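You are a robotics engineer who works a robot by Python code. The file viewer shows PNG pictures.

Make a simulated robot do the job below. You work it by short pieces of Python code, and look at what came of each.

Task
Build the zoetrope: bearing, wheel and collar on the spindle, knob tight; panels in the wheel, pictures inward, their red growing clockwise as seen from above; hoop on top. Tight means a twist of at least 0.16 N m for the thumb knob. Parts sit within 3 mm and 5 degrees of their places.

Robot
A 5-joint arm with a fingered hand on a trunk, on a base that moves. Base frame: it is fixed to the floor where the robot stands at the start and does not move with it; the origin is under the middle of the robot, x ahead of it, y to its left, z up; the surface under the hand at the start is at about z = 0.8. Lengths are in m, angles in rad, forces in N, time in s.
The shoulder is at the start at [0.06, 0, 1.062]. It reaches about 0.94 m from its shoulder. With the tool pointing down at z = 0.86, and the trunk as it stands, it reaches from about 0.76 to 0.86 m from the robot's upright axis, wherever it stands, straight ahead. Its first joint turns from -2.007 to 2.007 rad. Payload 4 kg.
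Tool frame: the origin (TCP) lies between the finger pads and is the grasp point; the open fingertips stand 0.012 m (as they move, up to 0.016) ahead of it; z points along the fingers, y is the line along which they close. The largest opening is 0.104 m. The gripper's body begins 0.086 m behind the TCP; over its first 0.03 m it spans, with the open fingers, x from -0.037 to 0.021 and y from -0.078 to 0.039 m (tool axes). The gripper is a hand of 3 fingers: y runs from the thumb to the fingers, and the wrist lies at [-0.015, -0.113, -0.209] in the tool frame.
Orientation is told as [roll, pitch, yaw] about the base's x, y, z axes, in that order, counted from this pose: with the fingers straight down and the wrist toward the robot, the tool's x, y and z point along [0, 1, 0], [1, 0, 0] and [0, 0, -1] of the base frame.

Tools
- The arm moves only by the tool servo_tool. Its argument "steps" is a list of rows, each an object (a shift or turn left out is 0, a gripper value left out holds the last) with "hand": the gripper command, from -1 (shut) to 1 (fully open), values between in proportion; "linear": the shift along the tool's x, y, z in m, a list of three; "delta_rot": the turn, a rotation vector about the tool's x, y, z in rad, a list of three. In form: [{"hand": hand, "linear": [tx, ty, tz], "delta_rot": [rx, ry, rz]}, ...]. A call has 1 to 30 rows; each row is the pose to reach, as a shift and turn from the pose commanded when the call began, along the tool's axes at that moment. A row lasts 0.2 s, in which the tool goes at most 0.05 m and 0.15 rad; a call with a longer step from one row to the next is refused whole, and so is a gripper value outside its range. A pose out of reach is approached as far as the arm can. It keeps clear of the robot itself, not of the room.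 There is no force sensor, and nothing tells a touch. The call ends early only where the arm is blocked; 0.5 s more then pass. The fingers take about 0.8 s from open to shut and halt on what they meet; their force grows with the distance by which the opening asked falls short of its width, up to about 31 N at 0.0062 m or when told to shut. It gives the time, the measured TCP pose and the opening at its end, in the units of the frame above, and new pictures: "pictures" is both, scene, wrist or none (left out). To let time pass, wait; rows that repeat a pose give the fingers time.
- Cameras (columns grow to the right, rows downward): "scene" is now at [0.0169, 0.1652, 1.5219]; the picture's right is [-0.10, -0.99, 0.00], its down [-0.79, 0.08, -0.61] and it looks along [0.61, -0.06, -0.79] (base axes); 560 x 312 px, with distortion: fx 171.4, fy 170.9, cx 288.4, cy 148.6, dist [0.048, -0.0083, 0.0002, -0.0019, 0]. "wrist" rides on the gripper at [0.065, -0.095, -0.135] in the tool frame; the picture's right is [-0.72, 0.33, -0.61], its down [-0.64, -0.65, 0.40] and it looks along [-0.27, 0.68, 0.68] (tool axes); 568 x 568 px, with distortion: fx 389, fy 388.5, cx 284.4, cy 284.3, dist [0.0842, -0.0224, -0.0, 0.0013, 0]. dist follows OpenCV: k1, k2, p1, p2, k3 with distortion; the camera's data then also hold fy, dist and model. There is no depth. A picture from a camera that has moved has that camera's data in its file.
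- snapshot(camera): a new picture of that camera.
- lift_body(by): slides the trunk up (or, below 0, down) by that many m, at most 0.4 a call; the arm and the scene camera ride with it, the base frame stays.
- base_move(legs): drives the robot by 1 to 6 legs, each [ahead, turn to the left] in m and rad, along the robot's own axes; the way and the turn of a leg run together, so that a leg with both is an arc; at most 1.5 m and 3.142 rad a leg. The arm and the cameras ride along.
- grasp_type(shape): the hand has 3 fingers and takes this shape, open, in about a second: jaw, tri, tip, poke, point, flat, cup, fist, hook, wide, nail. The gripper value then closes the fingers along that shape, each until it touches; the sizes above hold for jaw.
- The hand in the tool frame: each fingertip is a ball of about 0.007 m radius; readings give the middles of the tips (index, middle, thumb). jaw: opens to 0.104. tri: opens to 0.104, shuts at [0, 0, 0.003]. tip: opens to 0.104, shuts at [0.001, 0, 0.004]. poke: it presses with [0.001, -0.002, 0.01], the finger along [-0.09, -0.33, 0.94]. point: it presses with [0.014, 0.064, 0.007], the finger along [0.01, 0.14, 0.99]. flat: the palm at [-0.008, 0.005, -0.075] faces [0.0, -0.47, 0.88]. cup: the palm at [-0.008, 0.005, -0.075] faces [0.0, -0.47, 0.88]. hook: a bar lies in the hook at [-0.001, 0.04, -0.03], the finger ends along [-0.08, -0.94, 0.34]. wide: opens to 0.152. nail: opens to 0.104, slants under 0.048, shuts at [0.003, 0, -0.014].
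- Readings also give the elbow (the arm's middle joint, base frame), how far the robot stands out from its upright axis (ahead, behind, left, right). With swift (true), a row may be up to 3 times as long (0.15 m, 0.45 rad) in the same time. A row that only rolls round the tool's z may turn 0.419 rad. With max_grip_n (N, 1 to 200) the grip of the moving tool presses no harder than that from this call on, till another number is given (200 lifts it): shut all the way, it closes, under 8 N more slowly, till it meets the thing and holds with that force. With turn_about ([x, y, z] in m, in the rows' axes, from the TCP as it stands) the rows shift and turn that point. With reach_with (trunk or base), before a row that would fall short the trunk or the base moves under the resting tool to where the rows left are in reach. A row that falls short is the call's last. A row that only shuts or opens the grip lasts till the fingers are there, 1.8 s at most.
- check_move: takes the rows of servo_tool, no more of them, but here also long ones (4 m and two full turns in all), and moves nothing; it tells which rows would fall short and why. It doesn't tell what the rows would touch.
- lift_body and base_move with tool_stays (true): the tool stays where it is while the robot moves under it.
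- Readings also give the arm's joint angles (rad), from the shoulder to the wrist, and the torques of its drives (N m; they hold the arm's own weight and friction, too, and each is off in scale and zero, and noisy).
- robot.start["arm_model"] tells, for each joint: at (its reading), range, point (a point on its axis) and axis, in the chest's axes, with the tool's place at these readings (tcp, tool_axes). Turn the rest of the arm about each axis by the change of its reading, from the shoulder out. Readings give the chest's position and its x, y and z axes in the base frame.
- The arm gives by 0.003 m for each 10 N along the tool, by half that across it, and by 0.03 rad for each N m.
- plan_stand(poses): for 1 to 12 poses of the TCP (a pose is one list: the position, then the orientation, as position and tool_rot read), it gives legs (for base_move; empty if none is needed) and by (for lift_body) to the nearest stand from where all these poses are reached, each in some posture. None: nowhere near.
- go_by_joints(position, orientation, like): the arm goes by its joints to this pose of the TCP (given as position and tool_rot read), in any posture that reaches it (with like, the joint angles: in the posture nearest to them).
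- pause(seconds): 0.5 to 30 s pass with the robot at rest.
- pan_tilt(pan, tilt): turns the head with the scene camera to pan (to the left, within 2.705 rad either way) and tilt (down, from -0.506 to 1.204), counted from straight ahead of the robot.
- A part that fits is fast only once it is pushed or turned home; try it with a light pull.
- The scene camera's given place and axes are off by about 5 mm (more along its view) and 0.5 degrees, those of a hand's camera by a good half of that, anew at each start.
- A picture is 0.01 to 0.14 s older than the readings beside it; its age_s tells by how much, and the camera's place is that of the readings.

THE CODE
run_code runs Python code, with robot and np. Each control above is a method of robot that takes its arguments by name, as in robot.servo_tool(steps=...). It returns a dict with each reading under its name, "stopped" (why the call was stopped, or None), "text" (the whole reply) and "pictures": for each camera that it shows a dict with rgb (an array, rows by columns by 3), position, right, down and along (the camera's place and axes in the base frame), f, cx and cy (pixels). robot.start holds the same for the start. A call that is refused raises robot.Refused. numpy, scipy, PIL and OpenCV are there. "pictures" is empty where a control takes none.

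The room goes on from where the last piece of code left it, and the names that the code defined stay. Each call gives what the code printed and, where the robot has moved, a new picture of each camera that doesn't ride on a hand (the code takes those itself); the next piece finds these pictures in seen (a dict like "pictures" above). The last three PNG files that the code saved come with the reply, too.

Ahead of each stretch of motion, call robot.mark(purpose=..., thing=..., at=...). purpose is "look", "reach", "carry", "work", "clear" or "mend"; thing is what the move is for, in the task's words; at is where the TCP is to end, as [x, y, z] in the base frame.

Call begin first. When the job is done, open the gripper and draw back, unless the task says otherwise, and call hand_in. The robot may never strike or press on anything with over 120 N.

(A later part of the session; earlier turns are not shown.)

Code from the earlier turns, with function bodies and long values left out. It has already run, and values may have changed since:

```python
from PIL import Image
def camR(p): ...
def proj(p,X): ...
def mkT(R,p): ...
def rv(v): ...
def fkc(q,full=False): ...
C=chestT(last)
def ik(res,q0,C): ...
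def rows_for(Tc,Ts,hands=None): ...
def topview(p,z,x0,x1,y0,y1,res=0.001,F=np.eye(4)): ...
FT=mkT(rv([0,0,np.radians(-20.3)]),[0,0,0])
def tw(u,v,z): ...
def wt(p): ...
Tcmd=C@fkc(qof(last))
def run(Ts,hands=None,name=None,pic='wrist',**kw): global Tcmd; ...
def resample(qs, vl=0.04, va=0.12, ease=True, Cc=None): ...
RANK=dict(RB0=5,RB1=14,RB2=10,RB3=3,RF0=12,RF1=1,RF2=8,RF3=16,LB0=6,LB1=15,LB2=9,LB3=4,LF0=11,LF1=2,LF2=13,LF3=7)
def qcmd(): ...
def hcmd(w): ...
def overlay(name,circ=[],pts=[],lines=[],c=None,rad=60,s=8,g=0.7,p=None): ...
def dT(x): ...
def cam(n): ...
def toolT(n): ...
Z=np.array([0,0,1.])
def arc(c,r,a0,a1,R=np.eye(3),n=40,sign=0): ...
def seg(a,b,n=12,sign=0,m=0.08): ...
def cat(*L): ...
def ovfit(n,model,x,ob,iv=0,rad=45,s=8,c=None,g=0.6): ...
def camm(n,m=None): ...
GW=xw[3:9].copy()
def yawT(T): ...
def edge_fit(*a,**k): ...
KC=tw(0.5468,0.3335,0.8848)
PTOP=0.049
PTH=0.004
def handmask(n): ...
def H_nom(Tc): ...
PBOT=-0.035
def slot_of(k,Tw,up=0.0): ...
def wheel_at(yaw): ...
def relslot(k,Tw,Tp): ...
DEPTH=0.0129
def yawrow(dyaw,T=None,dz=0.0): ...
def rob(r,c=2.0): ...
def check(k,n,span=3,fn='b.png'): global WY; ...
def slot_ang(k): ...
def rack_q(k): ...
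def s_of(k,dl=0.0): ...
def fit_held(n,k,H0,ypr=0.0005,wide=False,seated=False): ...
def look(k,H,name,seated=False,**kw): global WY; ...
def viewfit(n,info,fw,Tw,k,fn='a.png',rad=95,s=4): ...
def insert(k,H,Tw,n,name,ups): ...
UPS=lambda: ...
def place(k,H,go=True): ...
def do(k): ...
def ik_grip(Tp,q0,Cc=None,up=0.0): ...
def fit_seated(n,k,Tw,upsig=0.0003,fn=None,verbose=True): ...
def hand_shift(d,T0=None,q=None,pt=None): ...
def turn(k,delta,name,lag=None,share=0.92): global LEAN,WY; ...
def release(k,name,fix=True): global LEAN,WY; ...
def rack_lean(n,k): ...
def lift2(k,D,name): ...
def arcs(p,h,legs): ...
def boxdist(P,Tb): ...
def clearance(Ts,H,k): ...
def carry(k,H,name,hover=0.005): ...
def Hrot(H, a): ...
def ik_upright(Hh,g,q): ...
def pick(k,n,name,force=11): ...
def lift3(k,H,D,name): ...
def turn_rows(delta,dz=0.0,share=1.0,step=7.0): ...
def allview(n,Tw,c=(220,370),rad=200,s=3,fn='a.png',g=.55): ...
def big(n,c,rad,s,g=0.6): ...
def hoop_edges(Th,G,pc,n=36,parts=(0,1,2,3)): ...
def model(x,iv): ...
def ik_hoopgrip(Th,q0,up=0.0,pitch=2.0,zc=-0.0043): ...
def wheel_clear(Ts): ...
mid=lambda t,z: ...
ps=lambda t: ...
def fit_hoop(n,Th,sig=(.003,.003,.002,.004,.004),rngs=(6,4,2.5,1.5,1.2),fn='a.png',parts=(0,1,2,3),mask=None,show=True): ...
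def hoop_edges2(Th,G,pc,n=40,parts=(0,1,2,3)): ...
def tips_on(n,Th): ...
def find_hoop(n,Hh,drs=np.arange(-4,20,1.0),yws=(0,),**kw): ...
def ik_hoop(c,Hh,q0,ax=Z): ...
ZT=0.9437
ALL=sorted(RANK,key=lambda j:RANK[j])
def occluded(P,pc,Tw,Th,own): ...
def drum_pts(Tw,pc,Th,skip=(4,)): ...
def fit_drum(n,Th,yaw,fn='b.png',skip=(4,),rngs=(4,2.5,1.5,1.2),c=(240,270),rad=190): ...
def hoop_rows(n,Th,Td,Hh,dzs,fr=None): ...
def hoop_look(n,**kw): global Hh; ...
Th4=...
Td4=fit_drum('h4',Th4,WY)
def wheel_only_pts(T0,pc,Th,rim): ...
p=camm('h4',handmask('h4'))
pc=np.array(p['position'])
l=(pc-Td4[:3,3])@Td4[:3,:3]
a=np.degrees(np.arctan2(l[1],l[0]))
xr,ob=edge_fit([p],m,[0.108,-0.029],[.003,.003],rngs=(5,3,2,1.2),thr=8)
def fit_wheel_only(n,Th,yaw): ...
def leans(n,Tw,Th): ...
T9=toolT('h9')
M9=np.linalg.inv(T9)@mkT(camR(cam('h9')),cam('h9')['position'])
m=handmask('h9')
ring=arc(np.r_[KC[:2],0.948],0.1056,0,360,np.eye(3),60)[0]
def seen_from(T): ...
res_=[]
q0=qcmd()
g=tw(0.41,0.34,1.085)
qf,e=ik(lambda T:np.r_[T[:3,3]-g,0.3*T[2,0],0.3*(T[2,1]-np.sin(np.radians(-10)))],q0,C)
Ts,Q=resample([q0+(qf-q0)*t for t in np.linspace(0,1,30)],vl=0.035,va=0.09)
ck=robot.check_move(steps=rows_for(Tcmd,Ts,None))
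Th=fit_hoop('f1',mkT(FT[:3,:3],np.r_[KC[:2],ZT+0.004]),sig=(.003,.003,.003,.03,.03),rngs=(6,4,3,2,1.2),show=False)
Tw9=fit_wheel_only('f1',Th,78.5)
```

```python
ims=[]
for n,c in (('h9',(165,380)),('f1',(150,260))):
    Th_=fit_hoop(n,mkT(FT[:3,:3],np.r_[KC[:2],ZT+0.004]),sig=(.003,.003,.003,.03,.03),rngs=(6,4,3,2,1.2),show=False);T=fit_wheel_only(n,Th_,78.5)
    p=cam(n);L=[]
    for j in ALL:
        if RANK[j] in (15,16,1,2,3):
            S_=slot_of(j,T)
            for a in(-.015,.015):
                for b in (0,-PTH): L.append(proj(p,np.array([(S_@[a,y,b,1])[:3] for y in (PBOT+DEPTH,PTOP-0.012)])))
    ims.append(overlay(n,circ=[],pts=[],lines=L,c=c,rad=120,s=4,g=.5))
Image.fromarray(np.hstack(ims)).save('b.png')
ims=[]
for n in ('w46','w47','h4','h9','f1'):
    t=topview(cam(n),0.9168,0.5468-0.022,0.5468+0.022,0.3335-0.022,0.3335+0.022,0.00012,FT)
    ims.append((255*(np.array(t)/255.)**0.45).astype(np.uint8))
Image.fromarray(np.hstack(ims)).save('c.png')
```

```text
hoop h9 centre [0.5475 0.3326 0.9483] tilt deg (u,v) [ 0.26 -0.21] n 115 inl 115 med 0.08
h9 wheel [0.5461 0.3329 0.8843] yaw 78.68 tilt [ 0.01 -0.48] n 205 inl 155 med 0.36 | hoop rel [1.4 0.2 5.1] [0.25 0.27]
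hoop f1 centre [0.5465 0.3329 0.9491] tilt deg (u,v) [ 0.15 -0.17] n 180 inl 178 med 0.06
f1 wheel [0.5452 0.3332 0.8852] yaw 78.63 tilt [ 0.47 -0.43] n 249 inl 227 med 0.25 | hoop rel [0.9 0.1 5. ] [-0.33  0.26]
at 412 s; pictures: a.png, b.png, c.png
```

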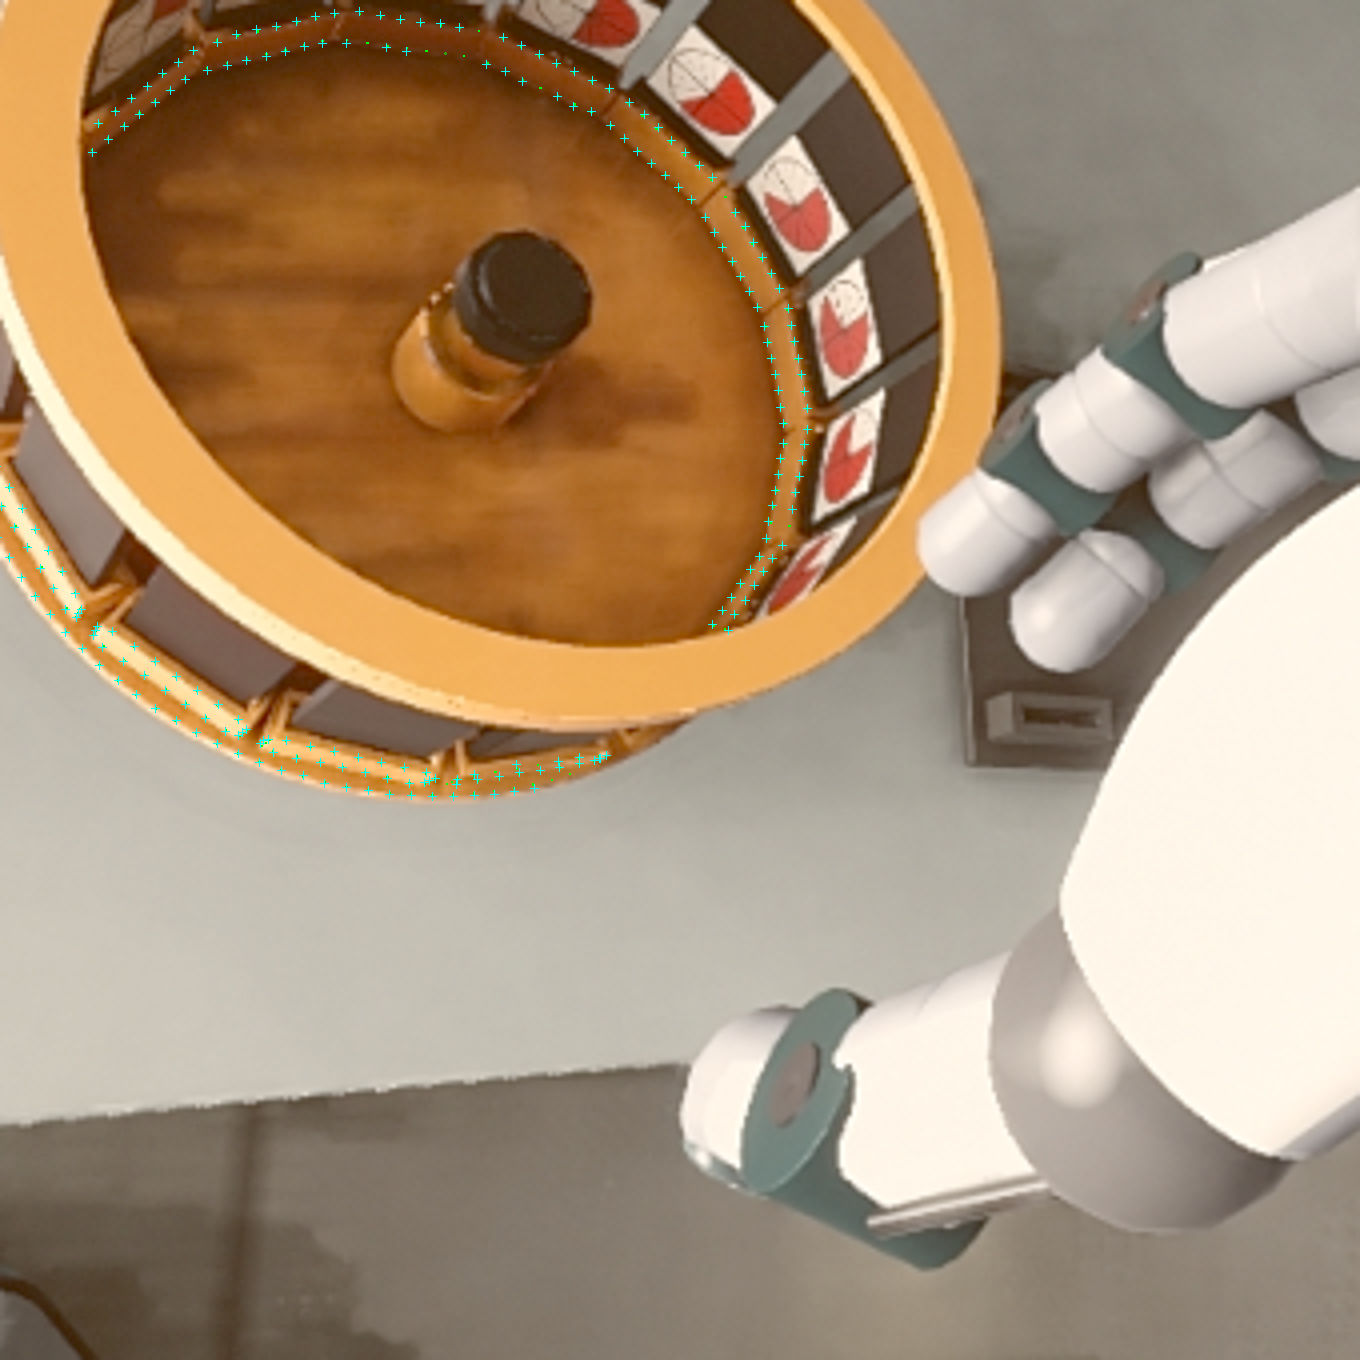

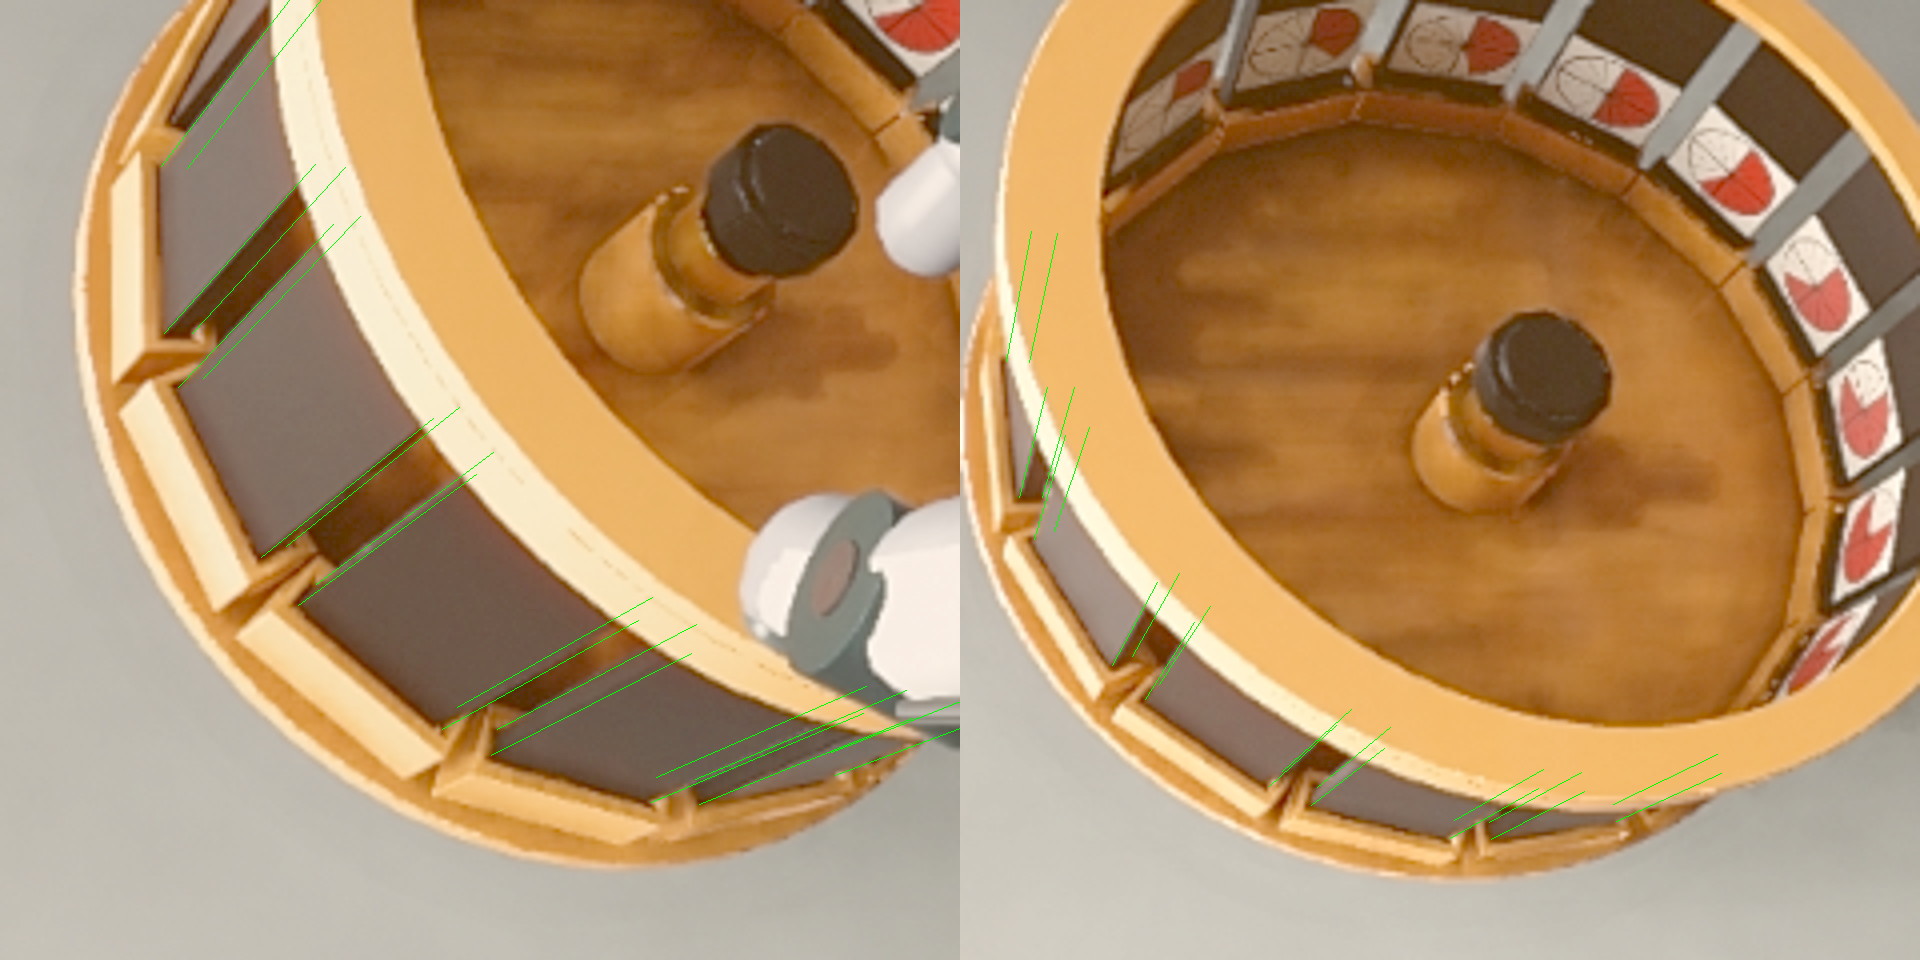

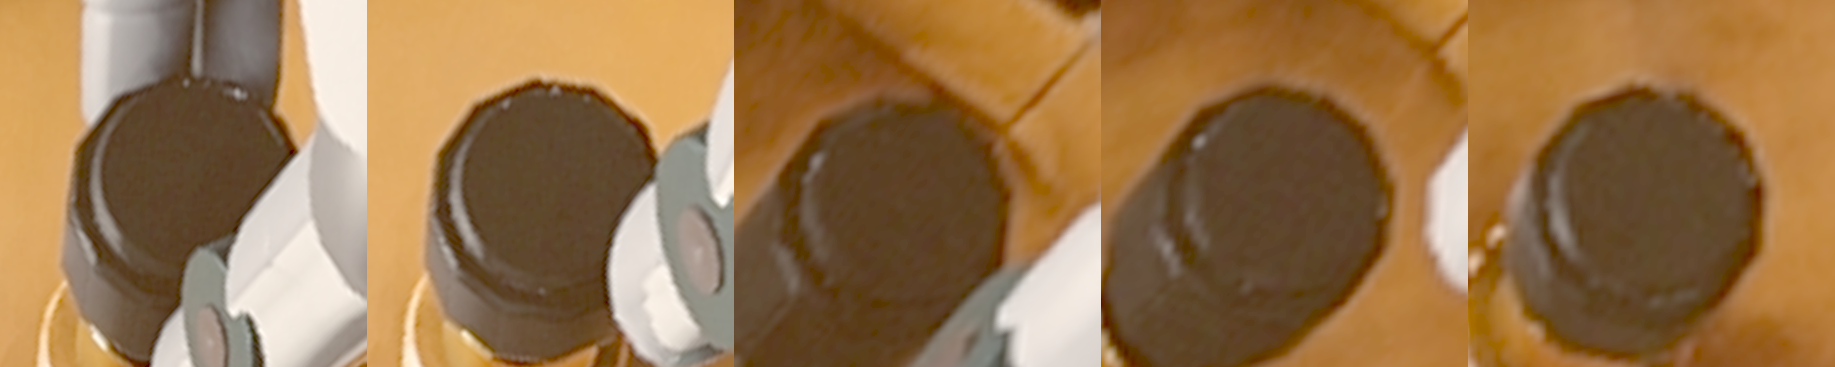

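Request:
hand_in()

```text
Handed in.
```

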